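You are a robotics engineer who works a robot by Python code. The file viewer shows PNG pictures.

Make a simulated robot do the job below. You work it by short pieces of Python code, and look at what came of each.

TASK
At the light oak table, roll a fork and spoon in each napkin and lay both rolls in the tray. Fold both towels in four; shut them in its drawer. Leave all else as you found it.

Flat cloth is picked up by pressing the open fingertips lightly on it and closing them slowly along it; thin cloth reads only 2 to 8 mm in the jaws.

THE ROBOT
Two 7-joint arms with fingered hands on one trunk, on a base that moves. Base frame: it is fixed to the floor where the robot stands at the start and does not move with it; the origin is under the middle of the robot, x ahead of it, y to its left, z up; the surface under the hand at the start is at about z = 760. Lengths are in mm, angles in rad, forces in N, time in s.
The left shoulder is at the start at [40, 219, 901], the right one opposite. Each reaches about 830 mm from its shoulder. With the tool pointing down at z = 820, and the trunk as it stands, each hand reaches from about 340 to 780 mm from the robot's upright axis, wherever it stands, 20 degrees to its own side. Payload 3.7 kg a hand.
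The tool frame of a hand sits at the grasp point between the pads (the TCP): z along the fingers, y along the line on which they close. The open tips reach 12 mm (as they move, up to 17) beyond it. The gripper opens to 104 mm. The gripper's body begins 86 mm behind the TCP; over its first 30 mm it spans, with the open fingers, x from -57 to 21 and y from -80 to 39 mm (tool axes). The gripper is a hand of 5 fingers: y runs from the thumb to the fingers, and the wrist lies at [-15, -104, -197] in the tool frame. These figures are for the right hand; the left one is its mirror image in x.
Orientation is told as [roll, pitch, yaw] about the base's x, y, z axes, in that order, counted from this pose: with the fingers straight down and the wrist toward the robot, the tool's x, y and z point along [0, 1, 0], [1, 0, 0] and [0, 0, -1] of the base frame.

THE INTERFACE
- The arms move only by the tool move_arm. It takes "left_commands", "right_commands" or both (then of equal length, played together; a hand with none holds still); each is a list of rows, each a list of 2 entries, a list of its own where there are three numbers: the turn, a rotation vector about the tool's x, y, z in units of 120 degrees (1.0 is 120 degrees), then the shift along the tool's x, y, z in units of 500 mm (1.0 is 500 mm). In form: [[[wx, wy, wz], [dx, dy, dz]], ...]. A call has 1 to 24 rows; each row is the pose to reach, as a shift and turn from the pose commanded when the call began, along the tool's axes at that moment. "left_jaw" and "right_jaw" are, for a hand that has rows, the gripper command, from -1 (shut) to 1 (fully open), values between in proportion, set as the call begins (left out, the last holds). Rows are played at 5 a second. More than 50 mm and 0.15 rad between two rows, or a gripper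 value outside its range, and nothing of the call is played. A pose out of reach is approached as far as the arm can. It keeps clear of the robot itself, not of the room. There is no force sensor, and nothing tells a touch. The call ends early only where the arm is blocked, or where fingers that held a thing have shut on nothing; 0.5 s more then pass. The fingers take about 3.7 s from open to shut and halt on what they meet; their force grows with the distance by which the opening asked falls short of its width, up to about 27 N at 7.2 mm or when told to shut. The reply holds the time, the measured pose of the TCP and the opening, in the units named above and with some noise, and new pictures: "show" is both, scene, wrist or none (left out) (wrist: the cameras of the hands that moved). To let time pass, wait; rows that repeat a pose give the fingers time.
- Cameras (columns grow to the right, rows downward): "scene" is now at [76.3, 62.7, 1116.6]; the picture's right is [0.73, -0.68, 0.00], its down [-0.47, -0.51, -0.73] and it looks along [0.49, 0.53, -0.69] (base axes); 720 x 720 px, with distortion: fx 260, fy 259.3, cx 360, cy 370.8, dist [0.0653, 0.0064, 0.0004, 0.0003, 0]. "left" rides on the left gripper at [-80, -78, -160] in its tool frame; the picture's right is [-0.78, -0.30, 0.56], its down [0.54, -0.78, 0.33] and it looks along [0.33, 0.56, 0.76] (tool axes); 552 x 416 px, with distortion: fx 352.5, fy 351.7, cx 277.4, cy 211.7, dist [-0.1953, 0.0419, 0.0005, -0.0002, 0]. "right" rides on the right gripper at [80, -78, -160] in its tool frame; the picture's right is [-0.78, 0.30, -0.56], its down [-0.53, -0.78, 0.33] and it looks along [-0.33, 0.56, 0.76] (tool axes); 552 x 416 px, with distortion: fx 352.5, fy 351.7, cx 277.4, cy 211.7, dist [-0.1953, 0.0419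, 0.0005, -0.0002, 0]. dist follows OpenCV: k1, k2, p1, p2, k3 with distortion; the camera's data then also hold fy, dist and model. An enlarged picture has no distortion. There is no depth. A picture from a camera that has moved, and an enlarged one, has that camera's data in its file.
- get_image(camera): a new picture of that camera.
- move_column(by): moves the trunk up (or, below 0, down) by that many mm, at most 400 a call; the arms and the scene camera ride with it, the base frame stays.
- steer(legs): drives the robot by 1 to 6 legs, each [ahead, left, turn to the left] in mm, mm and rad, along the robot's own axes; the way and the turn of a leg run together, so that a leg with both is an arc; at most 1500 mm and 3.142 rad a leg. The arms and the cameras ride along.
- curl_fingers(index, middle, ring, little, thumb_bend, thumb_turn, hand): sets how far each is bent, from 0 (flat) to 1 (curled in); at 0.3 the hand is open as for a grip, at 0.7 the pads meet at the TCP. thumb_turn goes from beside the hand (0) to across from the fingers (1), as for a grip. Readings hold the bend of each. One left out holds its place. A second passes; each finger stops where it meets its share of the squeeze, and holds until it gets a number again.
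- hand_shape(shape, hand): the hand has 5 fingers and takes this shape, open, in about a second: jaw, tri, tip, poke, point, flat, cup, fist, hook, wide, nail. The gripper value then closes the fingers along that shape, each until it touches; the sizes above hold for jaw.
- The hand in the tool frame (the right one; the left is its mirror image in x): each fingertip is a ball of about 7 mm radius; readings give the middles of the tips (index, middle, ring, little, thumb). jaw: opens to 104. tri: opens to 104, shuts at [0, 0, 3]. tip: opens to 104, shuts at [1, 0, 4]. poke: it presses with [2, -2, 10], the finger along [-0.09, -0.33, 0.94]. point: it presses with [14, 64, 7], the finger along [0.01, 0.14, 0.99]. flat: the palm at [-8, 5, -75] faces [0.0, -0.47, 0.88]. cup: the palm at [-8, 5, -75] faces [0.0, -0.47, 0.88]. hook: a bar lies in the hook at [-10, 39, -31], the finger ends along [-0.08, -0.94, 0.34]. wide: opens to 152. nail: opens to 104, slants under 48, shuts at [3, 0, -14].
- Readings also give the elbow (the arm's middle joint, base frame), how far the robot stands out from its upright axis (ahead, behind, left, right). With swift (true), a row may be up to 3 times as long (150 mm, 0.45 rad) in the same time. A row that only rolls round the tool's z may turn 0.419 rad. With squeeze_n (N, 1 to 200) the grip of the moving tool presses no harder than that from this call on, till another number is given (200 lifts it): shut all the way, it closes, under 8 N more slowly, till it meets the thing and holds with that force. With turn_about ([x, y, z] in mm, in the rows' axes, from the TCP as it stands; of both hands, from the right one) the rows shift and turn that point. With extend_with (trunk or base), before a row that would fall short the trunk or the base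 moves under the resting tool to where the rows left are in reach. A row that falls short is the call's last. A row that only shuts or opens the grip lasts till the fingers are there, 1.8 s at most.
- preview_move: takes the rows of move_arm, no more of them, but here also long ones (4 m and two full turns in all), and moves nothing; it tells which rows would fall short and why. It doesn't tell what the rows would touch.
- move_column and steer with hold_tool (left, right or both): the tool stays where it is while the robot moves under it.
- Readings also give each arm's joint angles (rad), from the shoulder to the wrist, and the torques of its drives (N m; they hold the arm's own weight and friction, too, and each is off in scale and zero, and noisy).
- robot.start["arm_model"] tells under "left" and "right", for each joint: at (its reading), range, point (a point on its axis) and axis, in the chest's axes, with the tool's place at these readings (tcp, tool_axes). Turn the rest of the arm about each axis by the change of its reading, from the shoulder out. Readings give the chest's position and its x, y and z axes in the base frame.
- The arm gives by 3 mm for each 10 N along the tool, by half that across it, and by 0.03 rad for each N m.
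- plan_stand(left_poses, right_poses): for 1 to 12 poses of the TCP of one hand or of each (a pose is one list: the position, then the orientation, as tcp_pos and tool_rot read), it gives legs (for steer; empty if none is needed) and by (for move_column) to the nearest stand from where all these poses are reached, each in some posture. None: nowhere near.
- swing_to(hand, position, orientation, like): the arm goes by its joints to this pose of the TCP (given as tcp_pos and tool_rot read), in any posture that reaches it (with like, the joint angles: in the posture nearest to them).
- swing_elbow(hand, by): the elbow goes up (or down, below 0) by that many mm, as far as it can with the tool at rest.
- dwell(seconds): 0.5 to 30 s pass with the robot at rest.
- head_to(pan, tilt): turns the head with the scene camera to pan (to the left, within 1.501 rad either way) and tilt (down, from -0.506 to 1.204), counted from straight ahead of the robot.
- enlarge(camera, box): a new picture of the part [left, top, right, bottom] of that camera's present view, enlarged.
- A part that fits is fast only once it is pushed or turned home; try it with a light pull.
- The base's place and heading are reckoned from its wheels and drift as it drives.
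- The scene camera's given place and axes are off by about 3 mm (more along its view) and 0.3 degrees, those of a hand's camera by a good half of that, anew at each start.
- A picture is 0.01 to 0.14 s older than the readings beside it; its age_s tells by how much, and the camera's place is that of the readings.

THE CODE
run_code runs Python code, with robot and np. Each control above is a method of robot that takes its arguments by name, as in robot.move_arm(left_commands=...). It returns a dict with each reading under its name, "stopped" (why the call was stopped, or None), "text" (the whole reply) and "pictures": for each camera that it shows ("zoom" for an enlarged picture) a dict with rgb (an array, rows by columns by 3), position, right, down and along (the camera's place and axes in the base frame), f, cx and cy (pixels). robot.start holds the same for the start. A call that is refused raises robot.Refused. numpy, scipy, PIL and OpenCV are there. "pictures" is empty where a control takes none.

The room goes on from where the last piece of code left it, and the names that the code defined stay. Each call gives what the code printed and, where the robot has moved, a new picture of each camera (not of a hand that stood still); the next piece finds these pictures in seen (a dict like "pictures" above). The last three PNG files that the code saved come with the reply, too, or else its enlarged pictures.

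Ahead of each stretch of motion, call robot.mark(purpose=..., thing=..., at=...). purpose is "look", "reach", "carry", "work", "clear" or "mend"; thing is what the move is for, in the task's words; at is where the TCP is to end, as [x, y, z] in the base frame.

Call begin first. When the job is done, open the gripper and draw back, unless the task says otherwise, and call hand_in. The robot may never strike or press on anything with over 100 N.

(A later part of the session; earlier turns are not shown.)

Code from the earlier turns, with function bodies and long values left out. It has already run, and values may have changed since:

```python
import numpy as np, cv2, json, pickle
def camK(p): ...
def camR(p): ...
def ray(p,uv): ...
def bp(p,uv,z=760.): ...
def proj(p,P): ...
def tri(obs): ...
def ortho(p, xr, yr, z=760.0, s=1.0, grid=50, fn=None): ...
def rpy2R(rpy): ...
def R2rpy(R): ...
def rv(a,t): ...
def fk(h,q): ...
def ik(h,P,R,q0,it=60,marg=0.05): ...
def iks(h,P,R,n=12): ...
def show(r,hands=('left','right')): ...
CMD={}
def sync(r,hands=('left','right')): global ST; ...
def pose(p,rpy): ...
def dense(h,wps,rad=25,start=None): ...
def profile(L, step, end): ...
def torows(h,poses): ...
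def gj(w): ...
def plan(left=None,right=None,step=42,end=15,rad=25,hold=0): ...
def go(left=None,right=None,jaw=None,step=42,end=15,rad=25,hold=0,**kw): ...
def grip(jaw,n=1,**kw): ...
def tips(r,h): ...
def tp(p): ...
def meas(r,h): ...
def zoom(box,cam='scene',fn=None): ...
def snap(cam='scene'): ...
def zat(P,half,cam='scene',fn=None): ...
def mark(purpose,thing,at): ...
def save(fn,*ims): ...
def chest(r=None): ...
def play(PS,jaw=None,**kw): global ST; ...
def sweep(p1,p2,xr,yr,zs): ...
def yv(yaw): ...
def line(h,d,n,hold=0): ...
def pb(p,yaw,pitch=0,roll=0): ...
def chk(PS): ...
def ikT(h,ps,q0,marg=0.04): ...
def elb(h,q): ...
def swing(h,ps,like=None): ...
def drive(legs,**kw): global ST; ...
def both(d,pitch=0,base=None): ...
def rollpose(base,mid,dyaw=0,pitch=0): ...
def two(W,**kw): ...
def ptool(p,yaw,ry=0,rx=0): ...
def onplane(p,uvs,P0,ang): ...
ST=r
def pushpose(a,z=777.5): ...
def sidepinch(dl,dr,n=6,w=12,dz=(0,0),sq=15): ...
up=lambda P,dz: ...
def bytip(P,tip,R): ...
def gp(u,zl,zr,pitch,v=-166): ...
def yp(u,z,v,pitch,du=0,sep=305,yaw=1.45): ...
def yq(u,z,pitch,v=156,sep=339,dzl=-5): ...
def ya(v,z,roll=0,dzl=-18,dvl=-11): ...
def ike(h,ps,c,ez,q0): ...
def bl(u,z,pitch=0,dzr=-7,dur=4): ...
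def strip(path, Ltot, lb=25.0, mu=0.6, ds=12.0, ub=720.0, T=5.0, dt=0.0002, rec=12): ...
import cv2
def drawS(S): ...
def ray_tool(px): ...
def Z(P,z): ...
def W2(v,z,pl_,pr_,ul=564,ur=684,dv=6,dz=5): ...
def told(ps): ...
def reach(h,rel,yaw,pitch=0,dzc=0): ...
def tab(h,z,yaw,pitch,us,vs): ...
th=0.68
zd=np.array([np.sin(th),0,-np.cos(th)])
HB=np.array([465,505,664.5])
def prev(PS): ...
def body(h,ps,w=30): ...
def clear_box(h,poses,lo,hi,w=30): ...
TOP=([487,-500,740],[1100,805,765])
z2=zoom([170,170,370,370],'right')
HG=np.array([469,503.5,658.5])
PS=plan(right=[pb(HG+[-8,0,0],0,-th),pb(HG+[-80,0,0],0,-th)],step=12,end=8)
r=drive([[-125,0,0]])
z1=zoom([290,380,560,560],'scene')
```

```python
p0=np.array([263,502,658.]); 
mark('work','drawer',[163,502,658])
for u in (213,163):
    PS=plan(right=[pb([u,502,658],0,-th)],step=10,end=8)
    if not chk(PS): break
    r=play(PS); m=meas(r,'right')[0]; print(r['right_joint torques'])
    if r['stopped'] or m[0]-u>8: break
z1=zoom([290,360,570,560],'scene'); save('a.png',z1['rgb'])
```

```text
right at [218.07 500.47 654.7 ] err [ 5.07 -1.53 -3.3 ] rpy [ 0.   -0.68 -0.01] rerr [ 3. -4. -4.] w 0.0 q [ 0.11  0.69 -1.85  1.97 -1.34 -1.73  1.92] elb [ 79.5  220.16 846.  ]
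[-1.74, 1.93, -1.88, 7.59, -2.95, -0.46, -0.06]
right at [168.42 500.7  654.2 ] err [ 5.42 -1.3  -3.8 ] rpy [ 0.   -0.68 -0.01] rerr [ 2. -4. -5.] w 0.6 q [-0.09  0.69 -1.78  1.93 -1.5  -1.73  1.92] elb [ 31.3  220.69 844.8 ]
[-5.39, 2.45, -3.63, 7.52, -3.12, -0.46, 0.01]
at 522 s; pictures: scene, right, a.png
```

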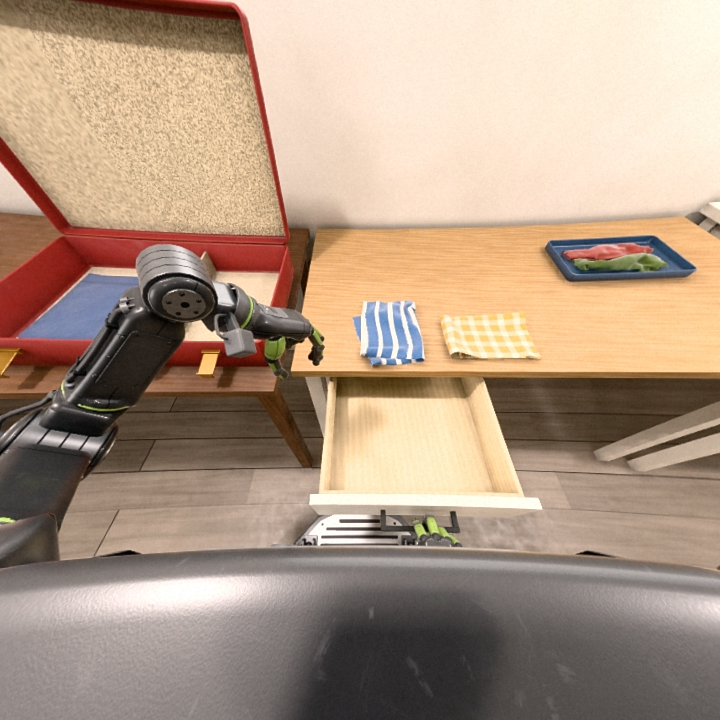

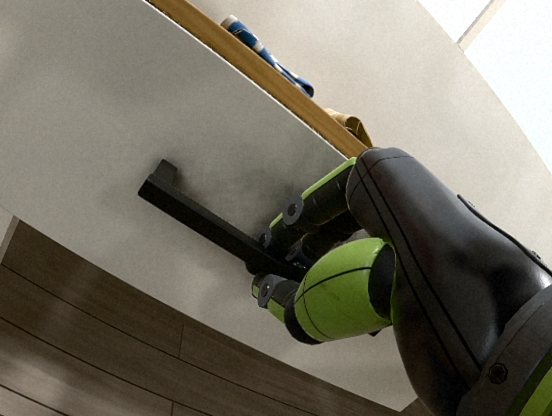

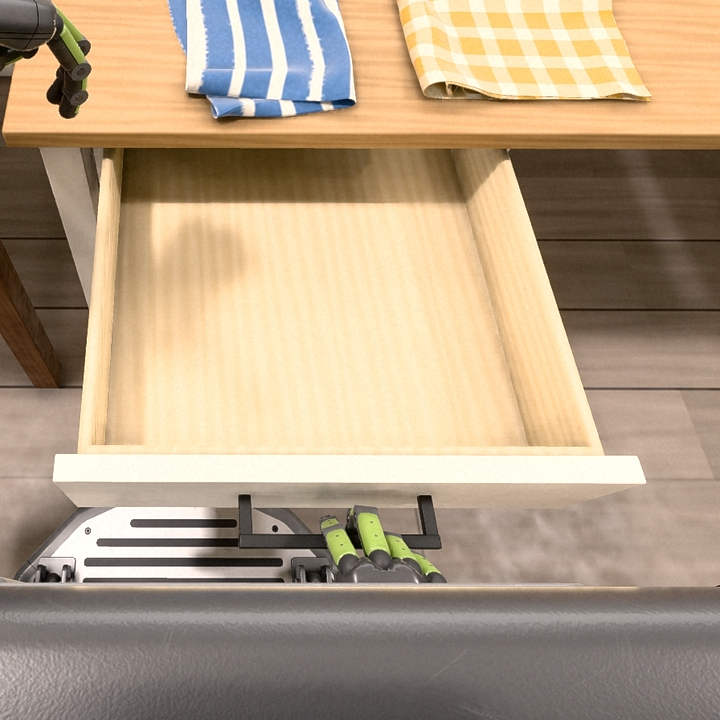

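```python
pl=snap('left'); ps=snap('scene')
save('b.png',cv2.resize(pl['rgb'],None,fx=2,fy=2))
# front panel top corners
for z in (730,736,742): print(z,bp(z1,(54,455),z),bp(z1,(637,456),z),bp(z1,(52,481),z),bp(z1,(647,484),z))
for z in (700,710,720): print('wall top',z,bp(z1,(92,446),z),bp(z1,(110,150),z),bp(z1,(588,447),z),bp(z1,(497,152),z))
for z in (595,605,615): print('floor',z,bp(z1,(104,444),z),bp(z1,(123,200),z),bp(z1,(528,445),z),bp(z1,(466,202),z))
print('table edge',bp(z1,(100,134),765),bp(z1,(700,137),765),bp(z1,(2,133),765))
```

```text
730 [213.78 726.25 730.  ] [214.95 281.97 730.  ] [195.88 725.7  730.  ] [195.73 281.73 730.  ]
736 [212.68 725.19 736.  ] [213.84 285.58 736.  ] [194.97 724.65 736.  ] [194.83 285.34 736.  ]
742 [211.58 724.14 742.  ] [212.73 289.19 742.  ] [194.06 723.6  742.  ] [193.92 288.95 742.  ]
wall top 700 [226.08 701.57 700.  ] [514.48 706.45 700.  ] [227.02 300.99 700.  ] [513.57 300.55 700.  ]
wall top 710 [224.14 700.31 710.  ] [507.75 705.1  710.  ] [225.06 306.38 710.  ] [506.85 305.96 710.  ]
wall top 720 [222.2  699.05 720.  ] [501.02 703.76 720.  ] [223.11 311.78 720.  ] [500.13 311.36 720.  ]
floor 595 [248.27 703.55 595.  ] [514.46 700.5  595.  ] [249.08 300.73 595.  ] [513.38 298.34 595.  ]
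floor 605 [246.3  702.44 605.  ] [508.73 699.44 605.  ] [247.1  305.33 605.  ] [507.67 302.97 605.  ]
floor 615 [244.34 701.34 615.  ] [502.99 698.38 615.  ] [245.13 309.93 615.  ] [501.95 307.6  615.  ]
table edge [489.06 708.49 765.  ] [487.82 138.59 765.  ] [489.86 802.06 765.  ]
at 522 s; pictures: b.png
```

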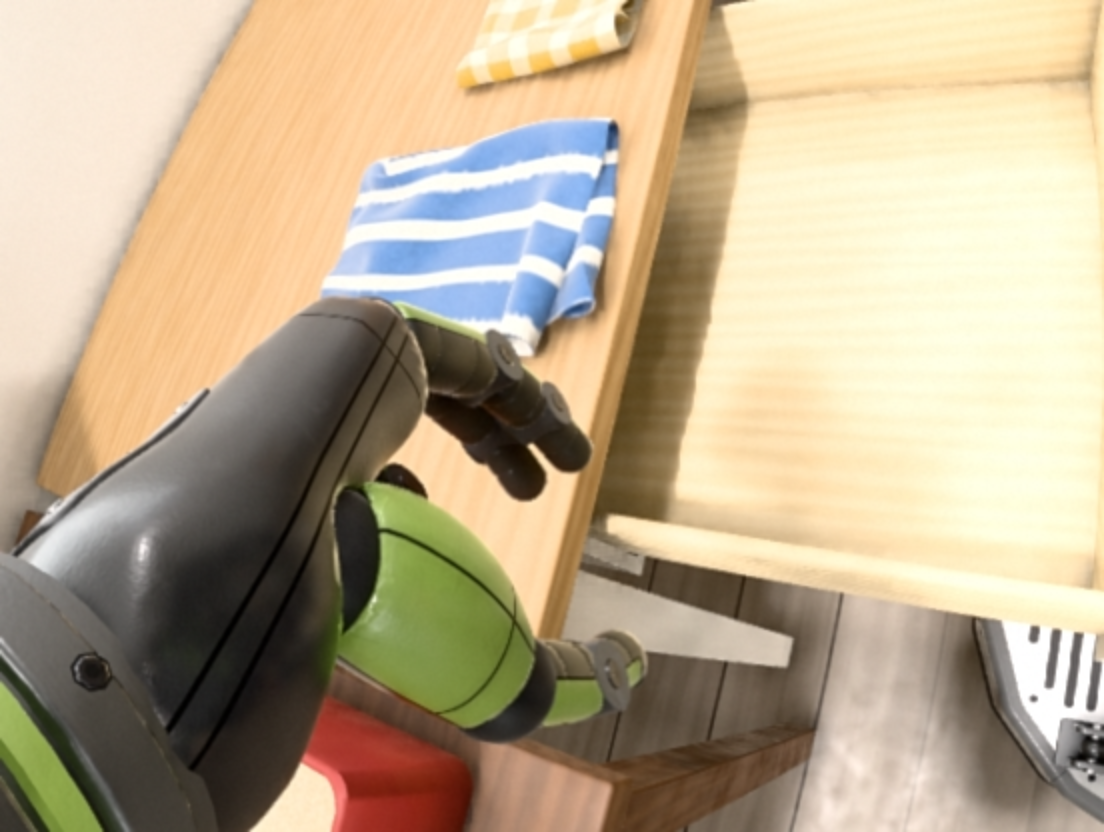

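```python
for z in (595,605,615): print('floor L',z,bp(pl,(1088/2,79/2),z),bp(pl,(750/2,100/2),z))
for z in (700,710,720): print('top L',z,bp(pl,(610/2,515/2),z),bp(pl,(1100/2,589/2),z))
print('edge L',bp(pl,(690/2,0),757),bp(pl,(540/2,630/2),757))
o=ortho(ps,(470,780),(150,700),z=770,s=2,grid=50)
z2=zoom([345,290,435,380],'scene'); z3=zoom([240,40,340,190],'left')
save('o.png',o); save('a.png',z2['rgb']); save('b.png',z3['rgb'])
```

```text
floor L 595 [217.5  297.28 595.  ] [496.09 297.33 595.  ]
floor L 605 [219.28 306.78 605.  ] [492.03 306.83 605.  ]
floor L 615 [221.06 316.28 615.  ] [487.97 316.33 615.  ]
top L 700 [489.31 699.08 700.  ] [231.53 697.36 700.  ]
top L 710 [484.29 700.46 710.  ] [233.44 698.79 710.  ]
top L 720 [479.26 701.84 720.  ] [235.34 700.21 720.  ]
edge L [486.3  349.56 757.  ] [483.64 770.94 757.  ]
at 522 s; pictures: o.png, a.png, b.png
```

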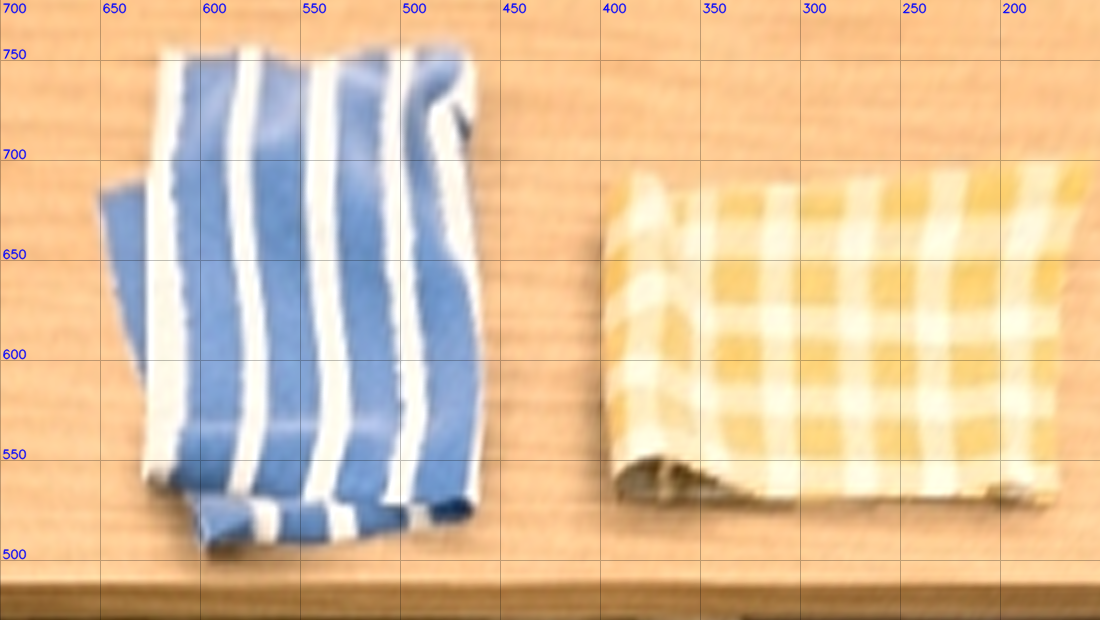

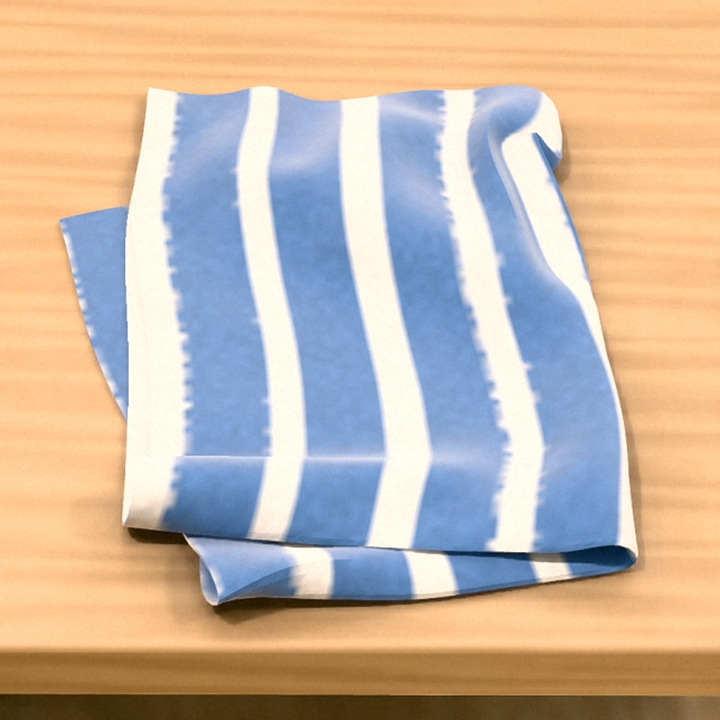

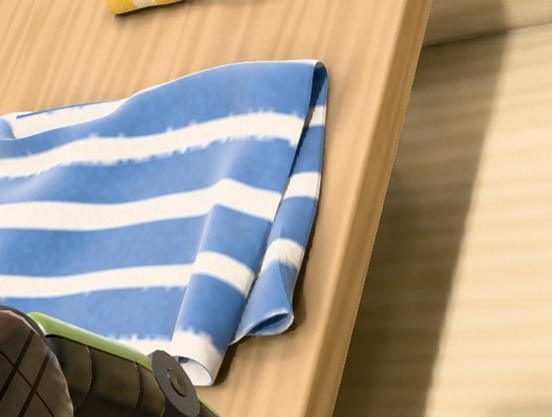

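```python
C0=chest()[0].copy(); print(C0)
def rq(h,p,yaw,pitch=0):
    a=robot.plan_stand(**{h+'_poses':[told(pb(p,yaw,pitch))]}); return a['legs'],a['by']
for h,p,y,pt in [('right',[610,385,772],-1.57,0),('right',[610,385,772],1.57,0),('right',[590,385,772],-1.57,0),('left',[610,385,772],-1.57,0),('left',[530,531,767],0,-0.07),('left',[275,581,625],0,0.15),('right',[275,405,625],0,0.15),('right',[560,400,930],-0.8,0)]:
    print(h,p,y,rq(h,p,y,pt))
```

```text
[  16.22  625.35 1100.6 ]
right [610, 385, 772] -1.57 ([[75.0, 0.0, 0.0]], 0.0)
right [610, 385, 772] 1.57 ([[150.0, 0.0, 0.0]], 0.0)
right [590, 385, 772] -1.57 ([[75.0, 0.0, 0.0]], 0.0)
left [610, 385, 772] -1.57 ([[150.0, -150.0, 0.0]], 0.0)
left [530, 531, 767] 0 ([], 0.0)
left [275, 581, 625] 0 ([], 0.0)
right [275, 405, 625] 0 ([], 0.0)
right [560, 400, 930] -0.8 ([], 0.0)
at 522 s; pictures: scene
```

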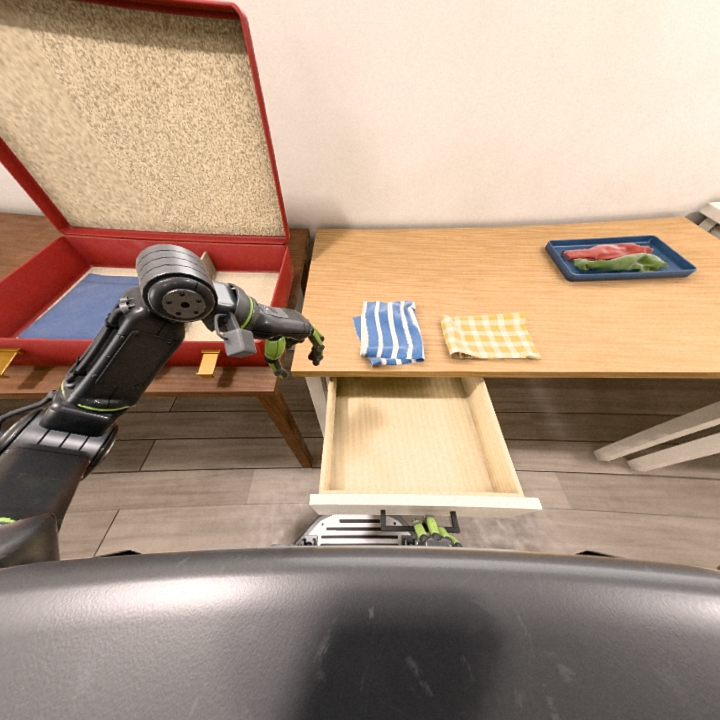

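```python
for ry in (0.3,-0.3):
    ps_=ptool([608,385,772],-1.4,ry,0); print(ry,ps_[1][:,2].round(2), [robot.plan_stand(right_poses=[told(ps_)])[k] for k in ('legs','by')])
for ry in (0.4,-0.4):
    ps_=ptool([608,385,772],-1.4,ry,0); print(ry,ps_[1][:,2].round(2), [robot.plan_stand(right_poses=[told(ps_)])[k] for k in ('legs','by')])
print(CMD['left'][0],CMD['right'][0])
WL=[pb([405,725,895],-0.85,0.08),pb([430,690,885],-0.7,0.05),pb([480,610,860],-0.35,0),pb([524,531,815],0,-0.07)]
WR=[pb([157,500,684],0,-0.62),pb([155,470,745],0,-0.4),pb([215,385,830],-0.05,-0.15),pb([400,300,890],-0.3,-0.1)]
PS=two([{'left':a,'right':b} for a,b in zip(WL,WR)],step=42,end=14,rad=20)
print(len(PS['left']),chk(PS))
print(clear_box('right',PS['right'],[195,285,590],[223,725,736],36))
print(clear_box('left',PS['left'],*TOP,w=50))
```

```text
0.3 [ 0.29  0.05 -0.96] [[], 0.0]
-0.3 [-0.29 -0.05 -0.96] [[[150.0, 0.0, 0.0]], 0.0]
0.4 [ 0.38  0.07 -0.92] [[], 0.0]
-0.4 [-0.38 -0.07 -0.92] [[[150.0, 0.0, 0.0]], 0.0]
[397.25 739.3  901.1 ] [163. 502. 658.]
right hand would fall short: row 4, 5, 6, 7, 8, 9, 10, 11, 12, 13 (row 4: joint 4 at its end (1 is at the shoulder); short by 38.0 mm and 0.07 rad; another posture of the arm reaches the last pose; with extend_with the robot looks for a place from which the rows are in reach)
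left fingertips at the last pose, as now bent (base frame): [[477.0, 594.0, 813.0], [475.0, 612.0, 813.0], [431.0, 622.0, 869.0], [427.0, 633.0, 876.0], [414.0, 594.0, 809.0]]
right fingertips at the last pose, as now bent (base frame): [[360.0, 361.0, 887.0], [355.0, 342.0, 888.0], [340.0, 328.0, 954.0], [337.0, 316.0, 958.0], [349.0, 355.0, 889.0]]
13 False
{'ftip': 6, 'pip': 10, 'knuck': 60, 'curl': 43, 'ttip': 43, 'tbase': 102, 'wrist': 190, 'cam': 165}
{'ftip': 41, 'pip': 86, 'knuck': 135, 'curl': 102, 'ttip': 38, 'tbase': 101, 'wrist': 202, 'cam': 181}
at 522 s; pictures: scene
```

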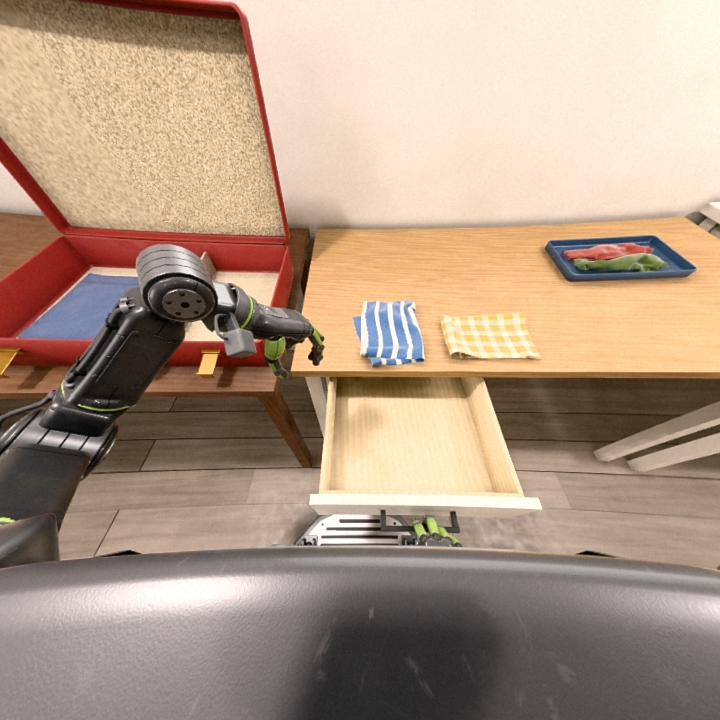

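```python
WR=[pb([158,500,684],0,-0.68),pb([160,492,770],0,-0.85),pb([270,420,805],-0.05,-0.7),pb([420,300,880],-0.3,-0.2)]
PS=two([{'left':a,'right':b} for a,b in zip(WL,WR)],step=42,end=14,rad=20)
print(len(PS['left']),chk(PS))
print(clear_box('right',PS['right'],[195,285,590],[223,725,736],36))
print(clear_box('right',PS['right'],[223,297,590],[490,309,715],36), clear_box('right',PS['right'],*TOP))
```

```text
right hand would fall short: row 2, 3, 7, 8, 9, 10, 11, 12, 13 (row 2: the arm would meet the robot's body; short by 39.0 mm and 0.07 rad; another posture of the arm reaches the last pose; with extend_with the robot looks for a place from which the rows are in reach)
left fingertips at the last pose, as now bent (base frame): [[477.0, 594.0, 813.0], [475.0, 612.0, 813.0], [431.0, 622.0, 869.0], [427.0, 633.0, 876.0], [414.0, 594.0, 809.0]]
right fingertips at the last pose, as now bent (base frame): [[380.0, 364.0, 877.0], [375.0, 344.0, 878.0], [354.0, 330.0, 942.0], [350.0, 318.0, 946.0], [369.0, 358.0, 878.0]]
13 False
{'ftip': 6, 'pip': 13, 'knuck': 63, 'curl': 45, 'ttip': 25, 'tbase': 69, 'wrist': 153, 'cam': 140}
{'ftip': 130, 'pip': 173, 'knuck': 170, 'curl': 144, 'ttip': 118, 'tbase': 144, 'wrist': 205, 'cam': 244} {'ftip': 117, 'pip': 157, 'knuck': 207, 'curl': 181, 'ttip': 132, 'tbase': 200, 'wrist': 305, 'cam': 271}
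at 522 s; pictures: scene
```

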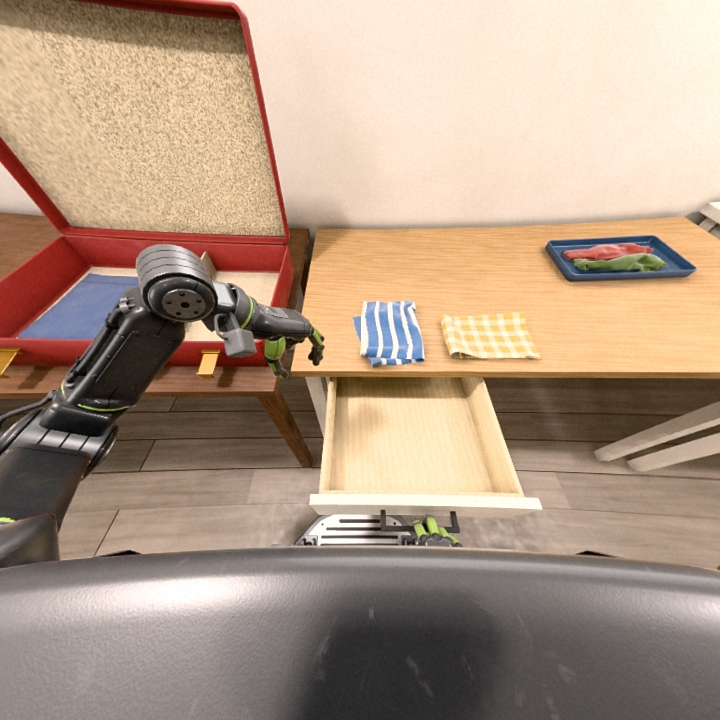

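```python
import io,contextlib
def qchk(PS):
    b=io.StringIO()
    with contextlib.redirect_stdout(b): ok=chk(PS)
    return ok,b.getvalue().split('\n')[0][:150]
cands=[[pb([162,492,684],0,-0.62),pb([165,390,735],0,-0.6),pb([215,300,775],0,-0.65),pb([420,280,870],-0.3,-0.25)],
       [pb([162,492,684],0,-0.62),pb([165,380,715],0,-0.55),pb([200,260,765],0,-0.6),pb([420,260,870],-0.3,-0.25)],
       [pb([162,492,684],0,-0.62),pb([168,420,755],0.2,-0.7),pb([260,340,785],0.1,-0.7),pb([420,300,860],-0.3,-0.3)],
       [pb([162,492,684],0,-0.62),pb([168,460,760],0.45,-0.7),pb([280,400,790],0.3,-0.7),pb([420,310,860],-0.2,-0.3)]]
for WR in cands:
    PS=plan(right=WR,step=42,end=14,rad=15)
    print(len(PS['right']),qchk(PS), min(clear_box('right',PS['right'],[195,285,590],[223,725,736],36).values()))
```

```text
14 (False, 'right hand would fall short: row 9, 10, 11, 12, 13, 14 (row 9: joint 4 at its end (1 is at the shoulder); short by 30.0 mm and 0.07 rad; another postu') 1
15 (False, 'right hand would fall short: row 11, 12, 13, 14, 15 (row 11: joint 4 at its end (1 is at the shoulder); short by 40.0 mm and 0.07 rad; another posture') -6
13 (False, 'right hand would fall short: row 8, 9, 10, 11, 12, 13 (row 8: joint 4 at its end (1 is at the shoulder); short by 9.0 mm and 0.035 rad; another postur') 1
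14 (False, 'right hand would fall short: row 9, 10, 11, 12, 13, 14 (row 9: joint 4 at its end (1 is at the shoulder); short by 38.0 mm and 0.14 rad; another postu') 0
at 522 s; pictures: scene
```

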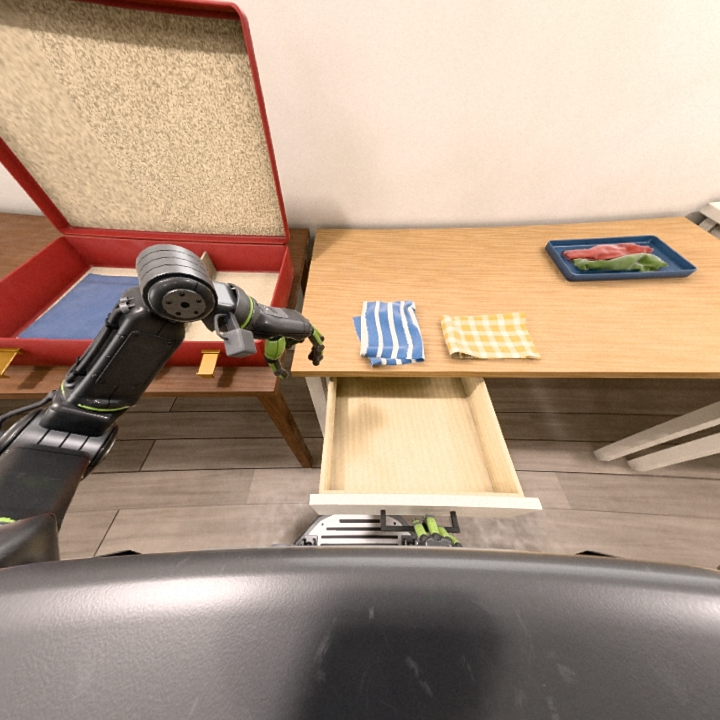

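```python
am=robot.start['arm_model']['right']
for k,v in (am.items() if isinstance(am,dict) else enumerate(am)): print(k,v)
cands=[[pb([160,490,686],0,-0.62),pb([160,385,735],0,-0.8),pb([175,340,778],0,-1.1),pb([330,310,790],0,-0.95),pb([440,290,860],-0.2,-0.35)],
       [pb([160,490,686],0,-0.62),pb([160,410,750],0.25,-0.9),pb([185,385,780],0.25,-1.1),pb([330,340,790],0.1,-0.95),pb([440,300,860],-0.2,-0.35)]]
for WR in cands:
    PS=plan(right=WR,step=42,end=14,rad=12)
    print(len(PS['right']),qchk(PS), clear_box('right',PS['right'],[195,285,590],[223,725,736],36))
```

```text
at [1.77116, 0.26407, -1.38701, 1.72386, -1.9888, 1.68512, -1.75057]
range [[-1.15192, 2.96706], [-0.40143, 2.56563], [-2.56563, 2.56563], [0.03491, 2.51327], [-2.86234, 2.86234], [-2.00713, 2.00713], [-3.00197, 3.00197]]
point [[39.8, -152.3, 0.3], [39.8, -220.8, 0.2], [129.8, -245.7, 18.4], [344.2, -284.8, 65.7], [369.9, -195.5, 88.9], [383.5, -0.9, 128.8], [416.7, -0.6, 84.9]]
axis [[0.0, -1.0, -0.0019], [0.1993, 0.0019, -0.9799], [0.946, -0.2614, 0.1919], [-0.2427, -0.1782, 0.9536], [0.0683, 0.9774, 0.2], [-0.7858, 0.1762, -0.5928], [0.6029, 0.0044, -0.7978]]
slides [False, False, False, False, False, False, False]
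tcp [488.1, 15.0, -68.3]
tool_axes [[-0.0048, 1.0, 0.0019], [1.0, 0.0048, 0.0013], [0.0013, 0.0019, -1.0]]
16 (True, '') {'ftip': 5, 'pip': 9, 'knuck': 58, 'curl': 41, 'ttip': 14, 'tbase': 28, 'wrist': 73, 'cam': 65}
16 (True, '') {'ftip': 4, 'pip': 9, 'knuck': 58, 'curl': 41, 'ttip': 16, 'tbase': 28, 'wrist': 76, 'cam': 68}
at 522 s; pictures: scene
```

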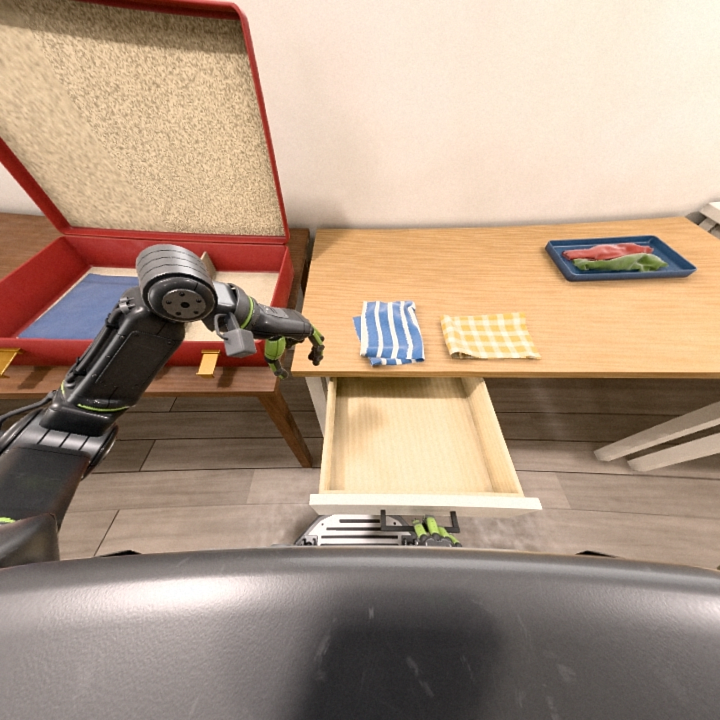

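```python
mark('clear','drawer',[440,300,860])
r=play({'right':[pb([166,501.5,657],0,-th)]*3},jaw={'right':32})
WL=[pb([402,730,897],-0.87,0.09),pb([425,695,885],-0.7,0.05),pb([445,665,875],-0.55,0.03),pb([490,590,850],-0.25,-0.02),pb([524,531,812],0,-0.07)]
WR=cands[1]
PS=two([{'left':a,'right':b} for a,b in zip(WL,WR)],step=42,end=14,rad=12)
ok,msg=qchk(PS); cl=clear_box('right',PS['right'],[195,285,590],[223,725,736],32); print(len(PS['left']),ok,msg,cl)
if ok and min(cl.values())>=2:
    mark('reach','blue towel',[524,531,812])
    r=play(PS,jaw={'left':52,'right':40})
    pl=snap('left'); ol=ortho(pl,(470,640),(440,660),z=762,s=3,grid=20); save('a.png',ol)
```

```text
right at [163.96 501.33 656.8 ] err [-2.04 -0.17 -0.2 ] rpy [-0.   -0.68 -0.  ] rerr [-0. -1. -1.] w 31.1 q [-0.09  0.69 -1.78  1.94 -1.5  -1.73  1.91] elb [ 30.1  220.05 846.1 ]
16 True  {'ftip': 5, 'pip': 9, 'knuck': 57, 'curl': 40, 'ttip': 18, 'tbase': 28, 'wrist': 76, 'cam': 68}
left at [524.39 530.72 812.3 ] err [ 0.39 -0.28  0.3 ] rpy [-0.   -0.07 -0.  ] rerr [-4. -1. -0.] w 51.2 q [ 0.94 -0.04 -1.16  1.52  0.19 -1.64  1.16] elb [315.07 816.12 922.1 ]
right at [440.7  299.43 860.2 ] err [ 0.7  -0.57  0.2 ] rpy [ 0.07 -0.34 -0.21] rerr [-2. -1. -1.] w 40.9 q [ 0.78  1.52 -1.16  2.42  0.22 -1.04  1.57] elb [  88.44   91.55 1081.8 ]
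at 527 s; pictures: scene, right, left, a.png
```

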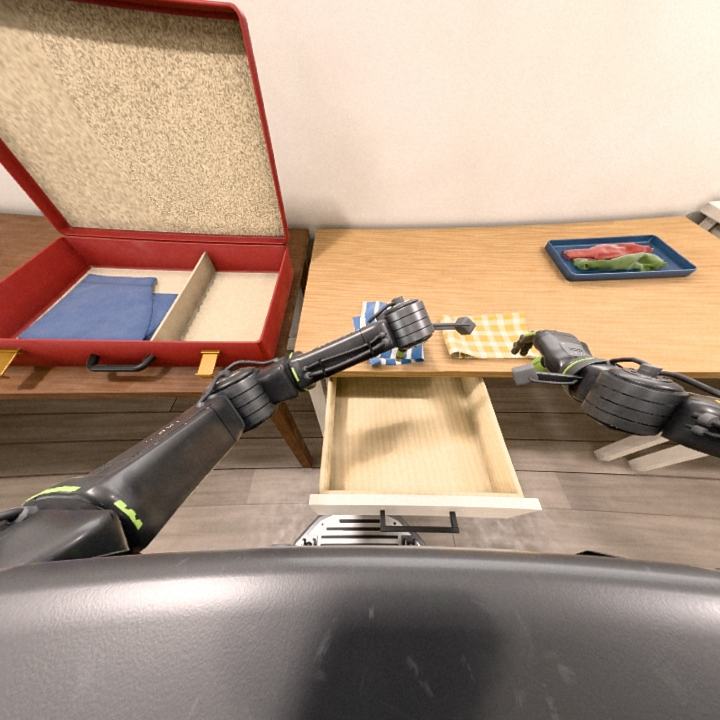

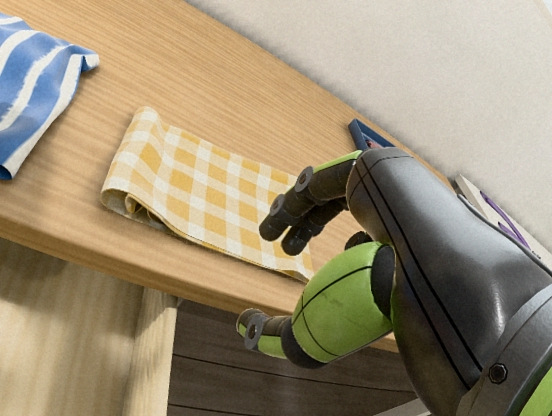

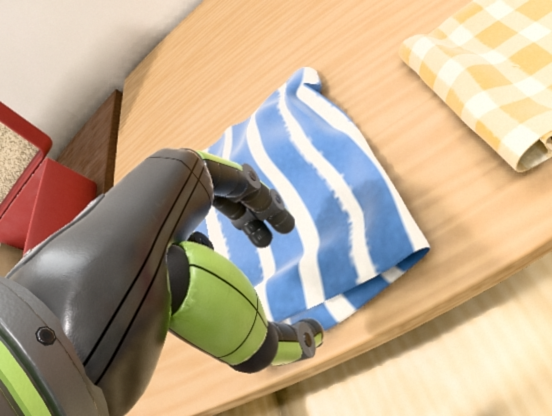

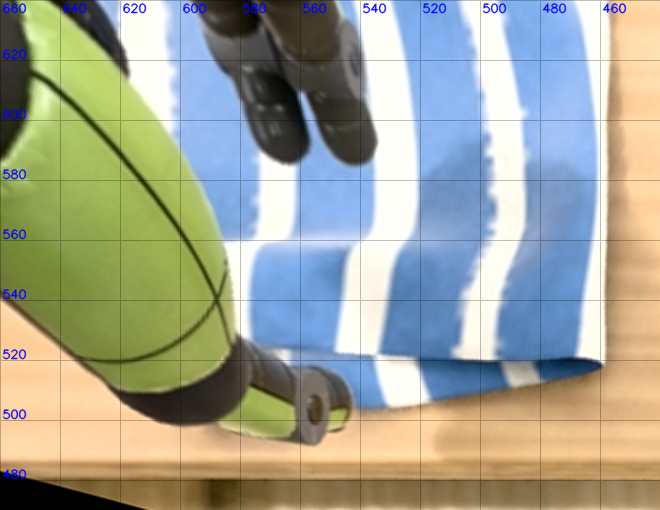

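```python
BP=np.array([527,535,766.5])
mark('reach','blue towel',BP)
PS=plan(left=[pb([527,535,785],0,-0.06),pb(BP,0,-0.06)],step=14,end=4,rad=5)
r=play(PS); print(tips(r,'left'))
z3=zoom([200,170,420,390],'left'); save('b.png',z3['rgb'])
```

```text
left at [527.07 533.98 770.9 ] err [ 0.07 -1.02  4.4 ] rpy [-0.   -0.06 -0.  ] rerr [-2.  1. -2.] w 51.5 q [ 0.93 -0.01 -1.24  1.45  0.21 -1.53  1.22] elb [311.98 823.62 917.  ]
[[560.13 525.5  768.86]
 [560.27 543.1  768.73]
 [516.23 559.51 826.3 ]
 [514.61 571.52 832.19]
 [493.   535.04 766.08]]
at 528 s; pictures: scene, left, b.png
```

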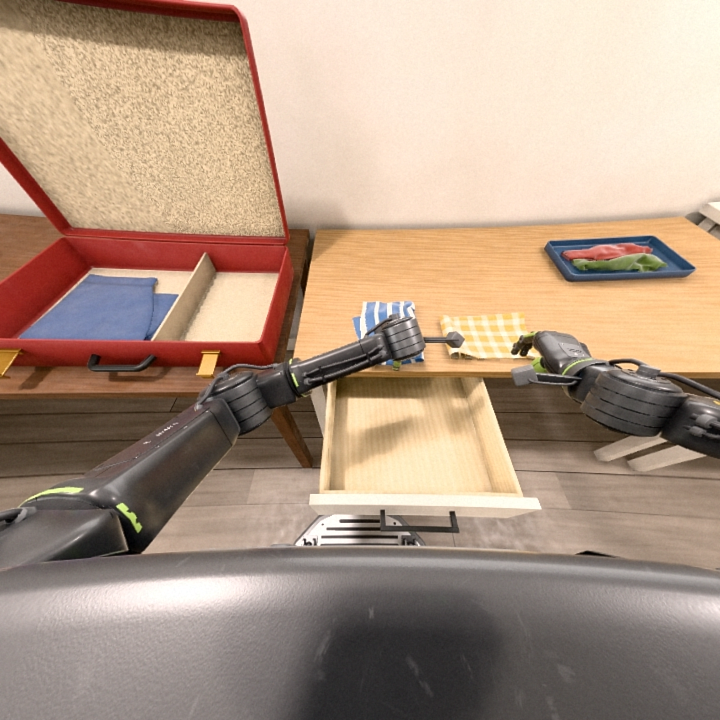

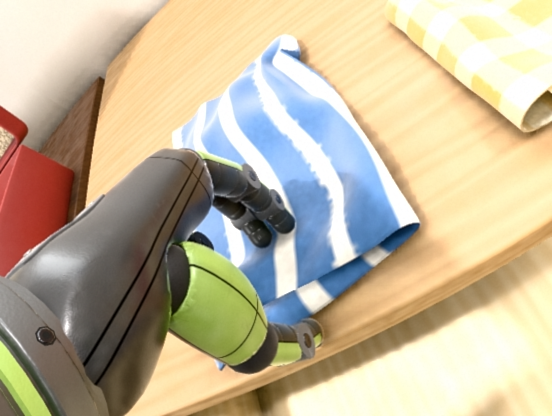

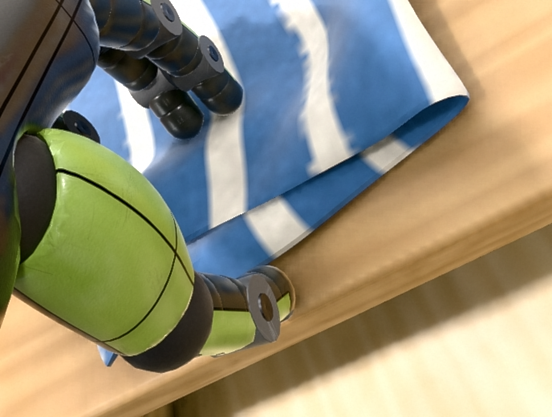

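```python
mark('work','blue towel',[547,535,767])
rows=[]
for k in range(1,9):
    w=max(52-5.3*k,12); d=w+15; pit=-min(4.4/d,0.16)
    p_,R_=pb([0,0,0],0,pit); tip=np.array([0,w/2+5,3.9])
    rows.append((np.array([559,535,765.3])-R_@tip,R_))
print([np.round(x[0],1) for x in rows][::3])
r=play({'left':rows},jaw={'left':12},squeeze_n=15); print(tips(r,'left'))
z3=zoom([200,170,420,390],'left'); z1=zoom([345,290,445,390],'scene'); save('b.png',z3['rgb']); save('a.png',z1['rgb'])
```

```text
[array([530.4, 535. , 767.2]), array([538.3, 535. , 767.2]), array([546.1, 535. , 767.3])]
left at [547.32 533.65 770.7 ] err [-0.2  -1.35  3.3 ] rpy [-0.   -0.16 -0.  ] rerr [-4. -1. -5.] w 7.8 q [ 0.93 -0.01 -1.26  1.43  0.12 -1.46  1.25] elb [311.02 824.67 916.1 ]
[[553.7  526.11 768.02]
 [553.49 542.41 768.52]
 [530.73 558.37 832.93]
 [530.33 570.89 837.57]
 [534.85 534.19 767.05]]
at 530 s; pictures: scene, left, b.png, a.png
```

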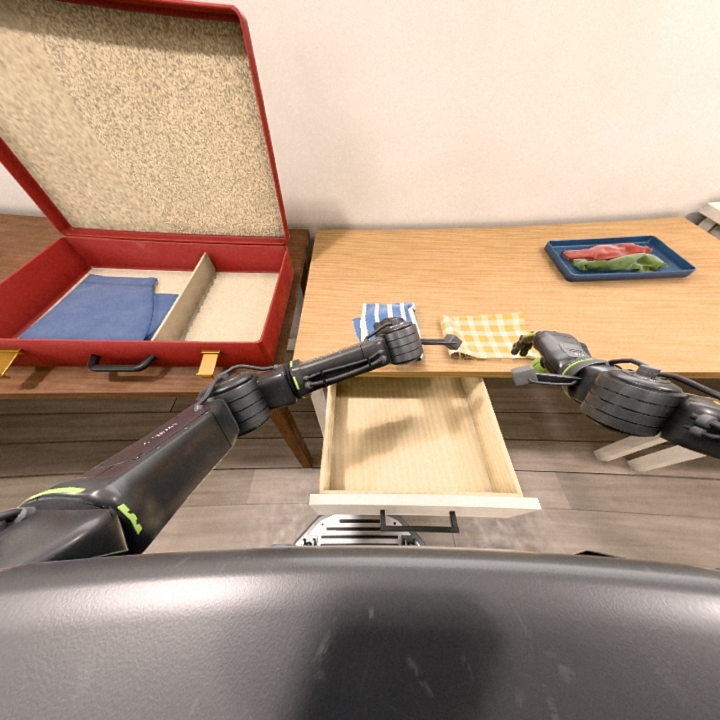

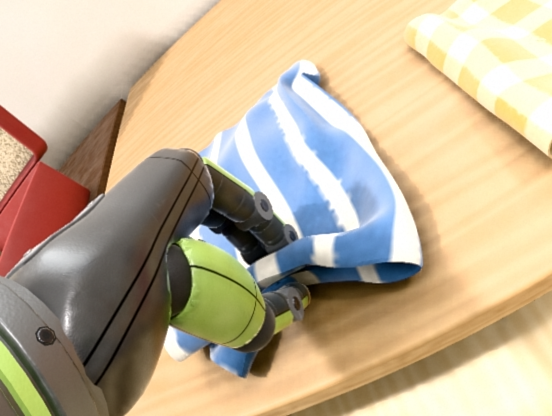

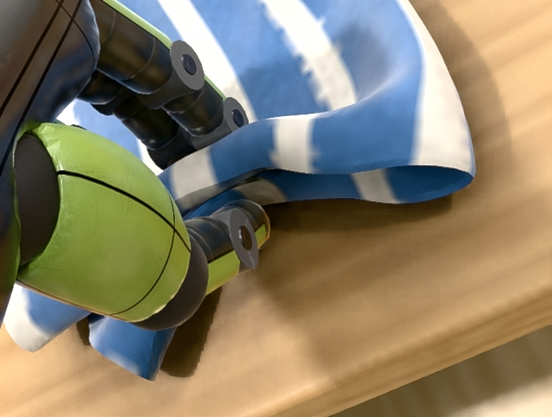

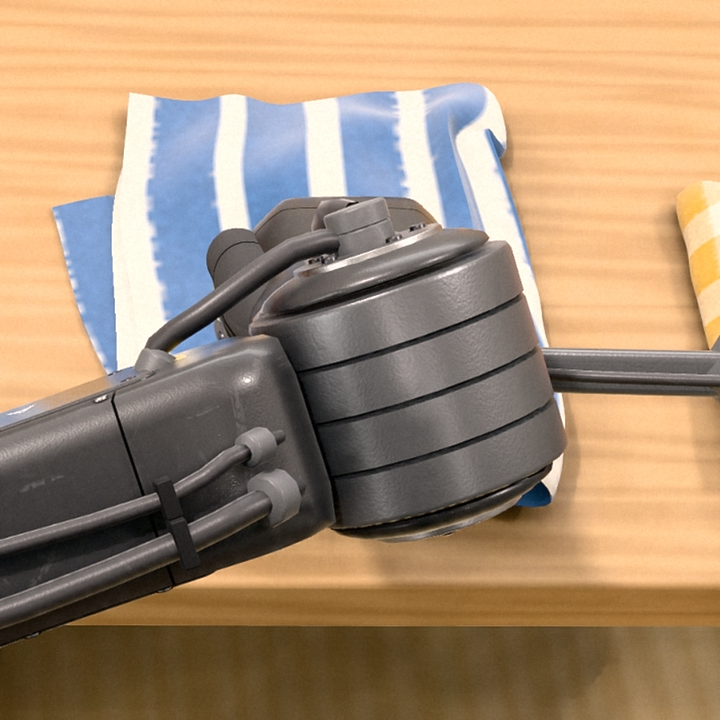

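```python
r=grip({'left':0},squeeze_n=18)
mark('carry','blue towel',[545,560,935])
PS=plan(left=[pb([546,535,800],0,-0.16),pb([548,548,880],0,-0.16),pb([545,562,935],0,-0.16)],step=22,end=8,rad=20)
ok,msg=qchk(PS); print(ok,msg)
if ok:
    r=play(PS)
    z1=zat([570,560,850],170); z2=zoom([0,0,200,220],'right'); save('a.png',z1['rgb']); save('b.png',z2['rgb'])
```

```text
left at [547.35 533.14 770.9 ] err [-0.17 -1.86  3.5 ] rpy [-0.01 -0.16 -0.  ] rerr [-5. -1. -5.] w 3.1 q [ 0.93 -0.01 -1.26  1.43  0.12 -1.46  1.25] elb [311.02 824.67 916.1 ]
True 
left at [545.32 561.7  935.  ] err [ 0.32 -0.3   0.  ] rpy [ 0.   -0.16 -0.  ] rerr [ 1.  1. -2.] w 1.1 q [ 1.16  0.02 -1.06  1.65  0.33 -1.79  1.11] elb [350.16 835.11 985.  ]
at 534 s; pictures: scene, left, a.png, b.png
```

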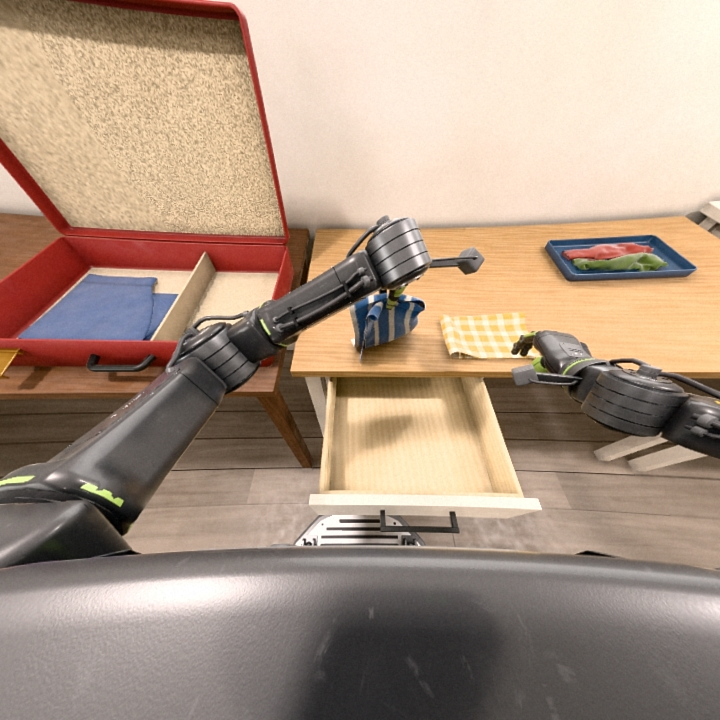

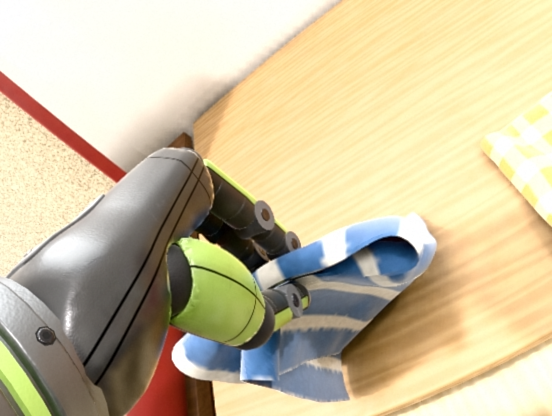

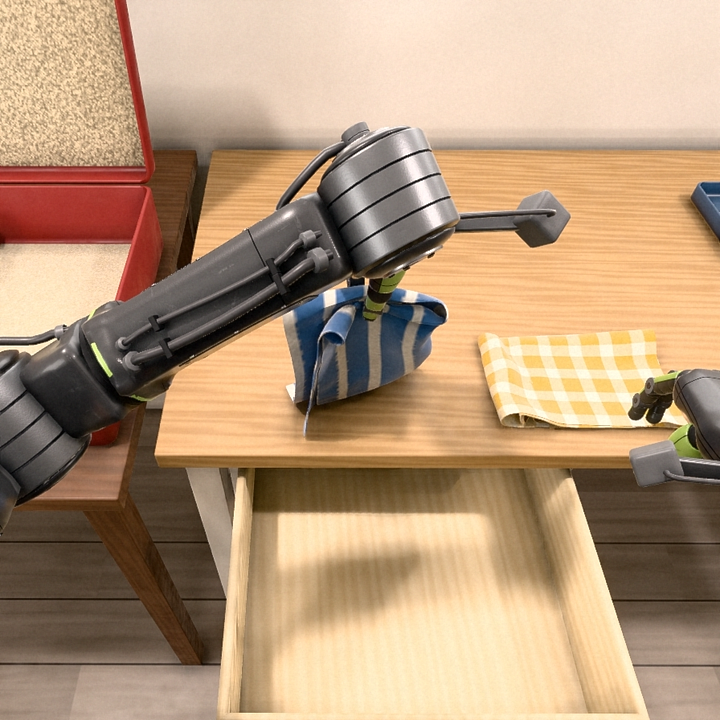

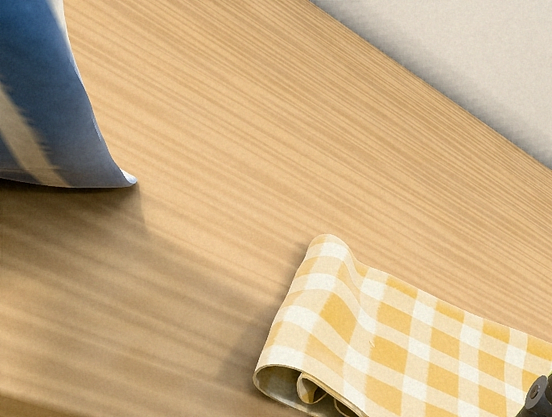

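```python
z1=zoom([340,280,430,370],'scene'); z3=zoom([160,200,450,416],'left'); save('a.png',z1['rgb']); save('b.png',z3['rgb'])
pl=snap('left'); ps=snap('scene')
print(tri([(ps,(360.5,361)),(pl,(349,399))]))
```

```text
(array([508.81, 621.64, 778.55]), [4.961517973094935, 4.961517973094789])
at 537 s; pictures: a.png, b.png
```

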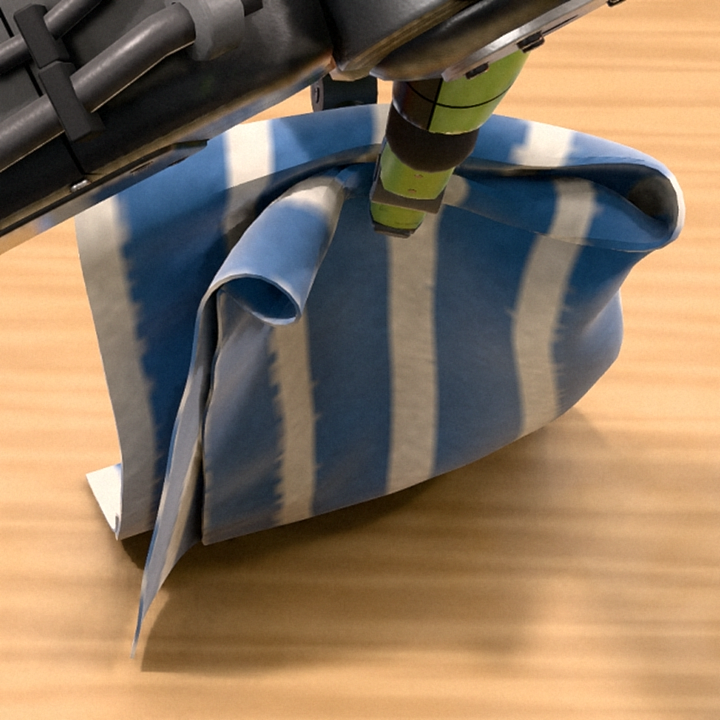

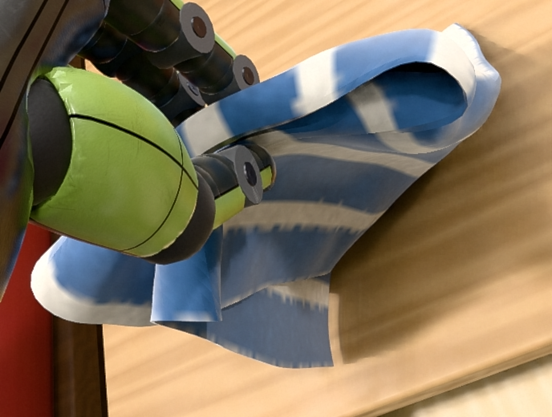

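```python
mark('carry','blue towel',[450,560,825])
PS=plan(left=[pb([550,612,936],-0.3,-0.1),pb([530,590,903],-0.35,0.0),pb([492,563,862],-0.3,0.08),pb([450,556,825],-0.15,0.12)],step=16,end=8,rad=12)
ok,msg=qchk(PS); print(len(PS['left']),ok,msg,clear_box('left',PS['left'],*TOP,w=4))
if ok:
    r=play(PS)
    z1=zoom([330,290,440,400],'scene'); save('a.png',z1['rgb'])
```

```text
18 True  {'ftip': 54, 'pip': 87, 'knuck': 136, 'curl': 108, 'ttip': 67, 'tbase': 140, 'wrist': 241, 'cam': 223}
left at [450.59 555.96 825.1 ] err [ 0.59 -0.04  0.1 ] rpy [-0.02  0.12 -0.15] rerr [-1. -1.  3.] w 1.1 q [ 1.04  0.12 -1.23  1.78  0.56 -1.73  1.21] elb [329.79 865.45 946.1 ]
at 541 s; pictures: scene, left, a.png
```

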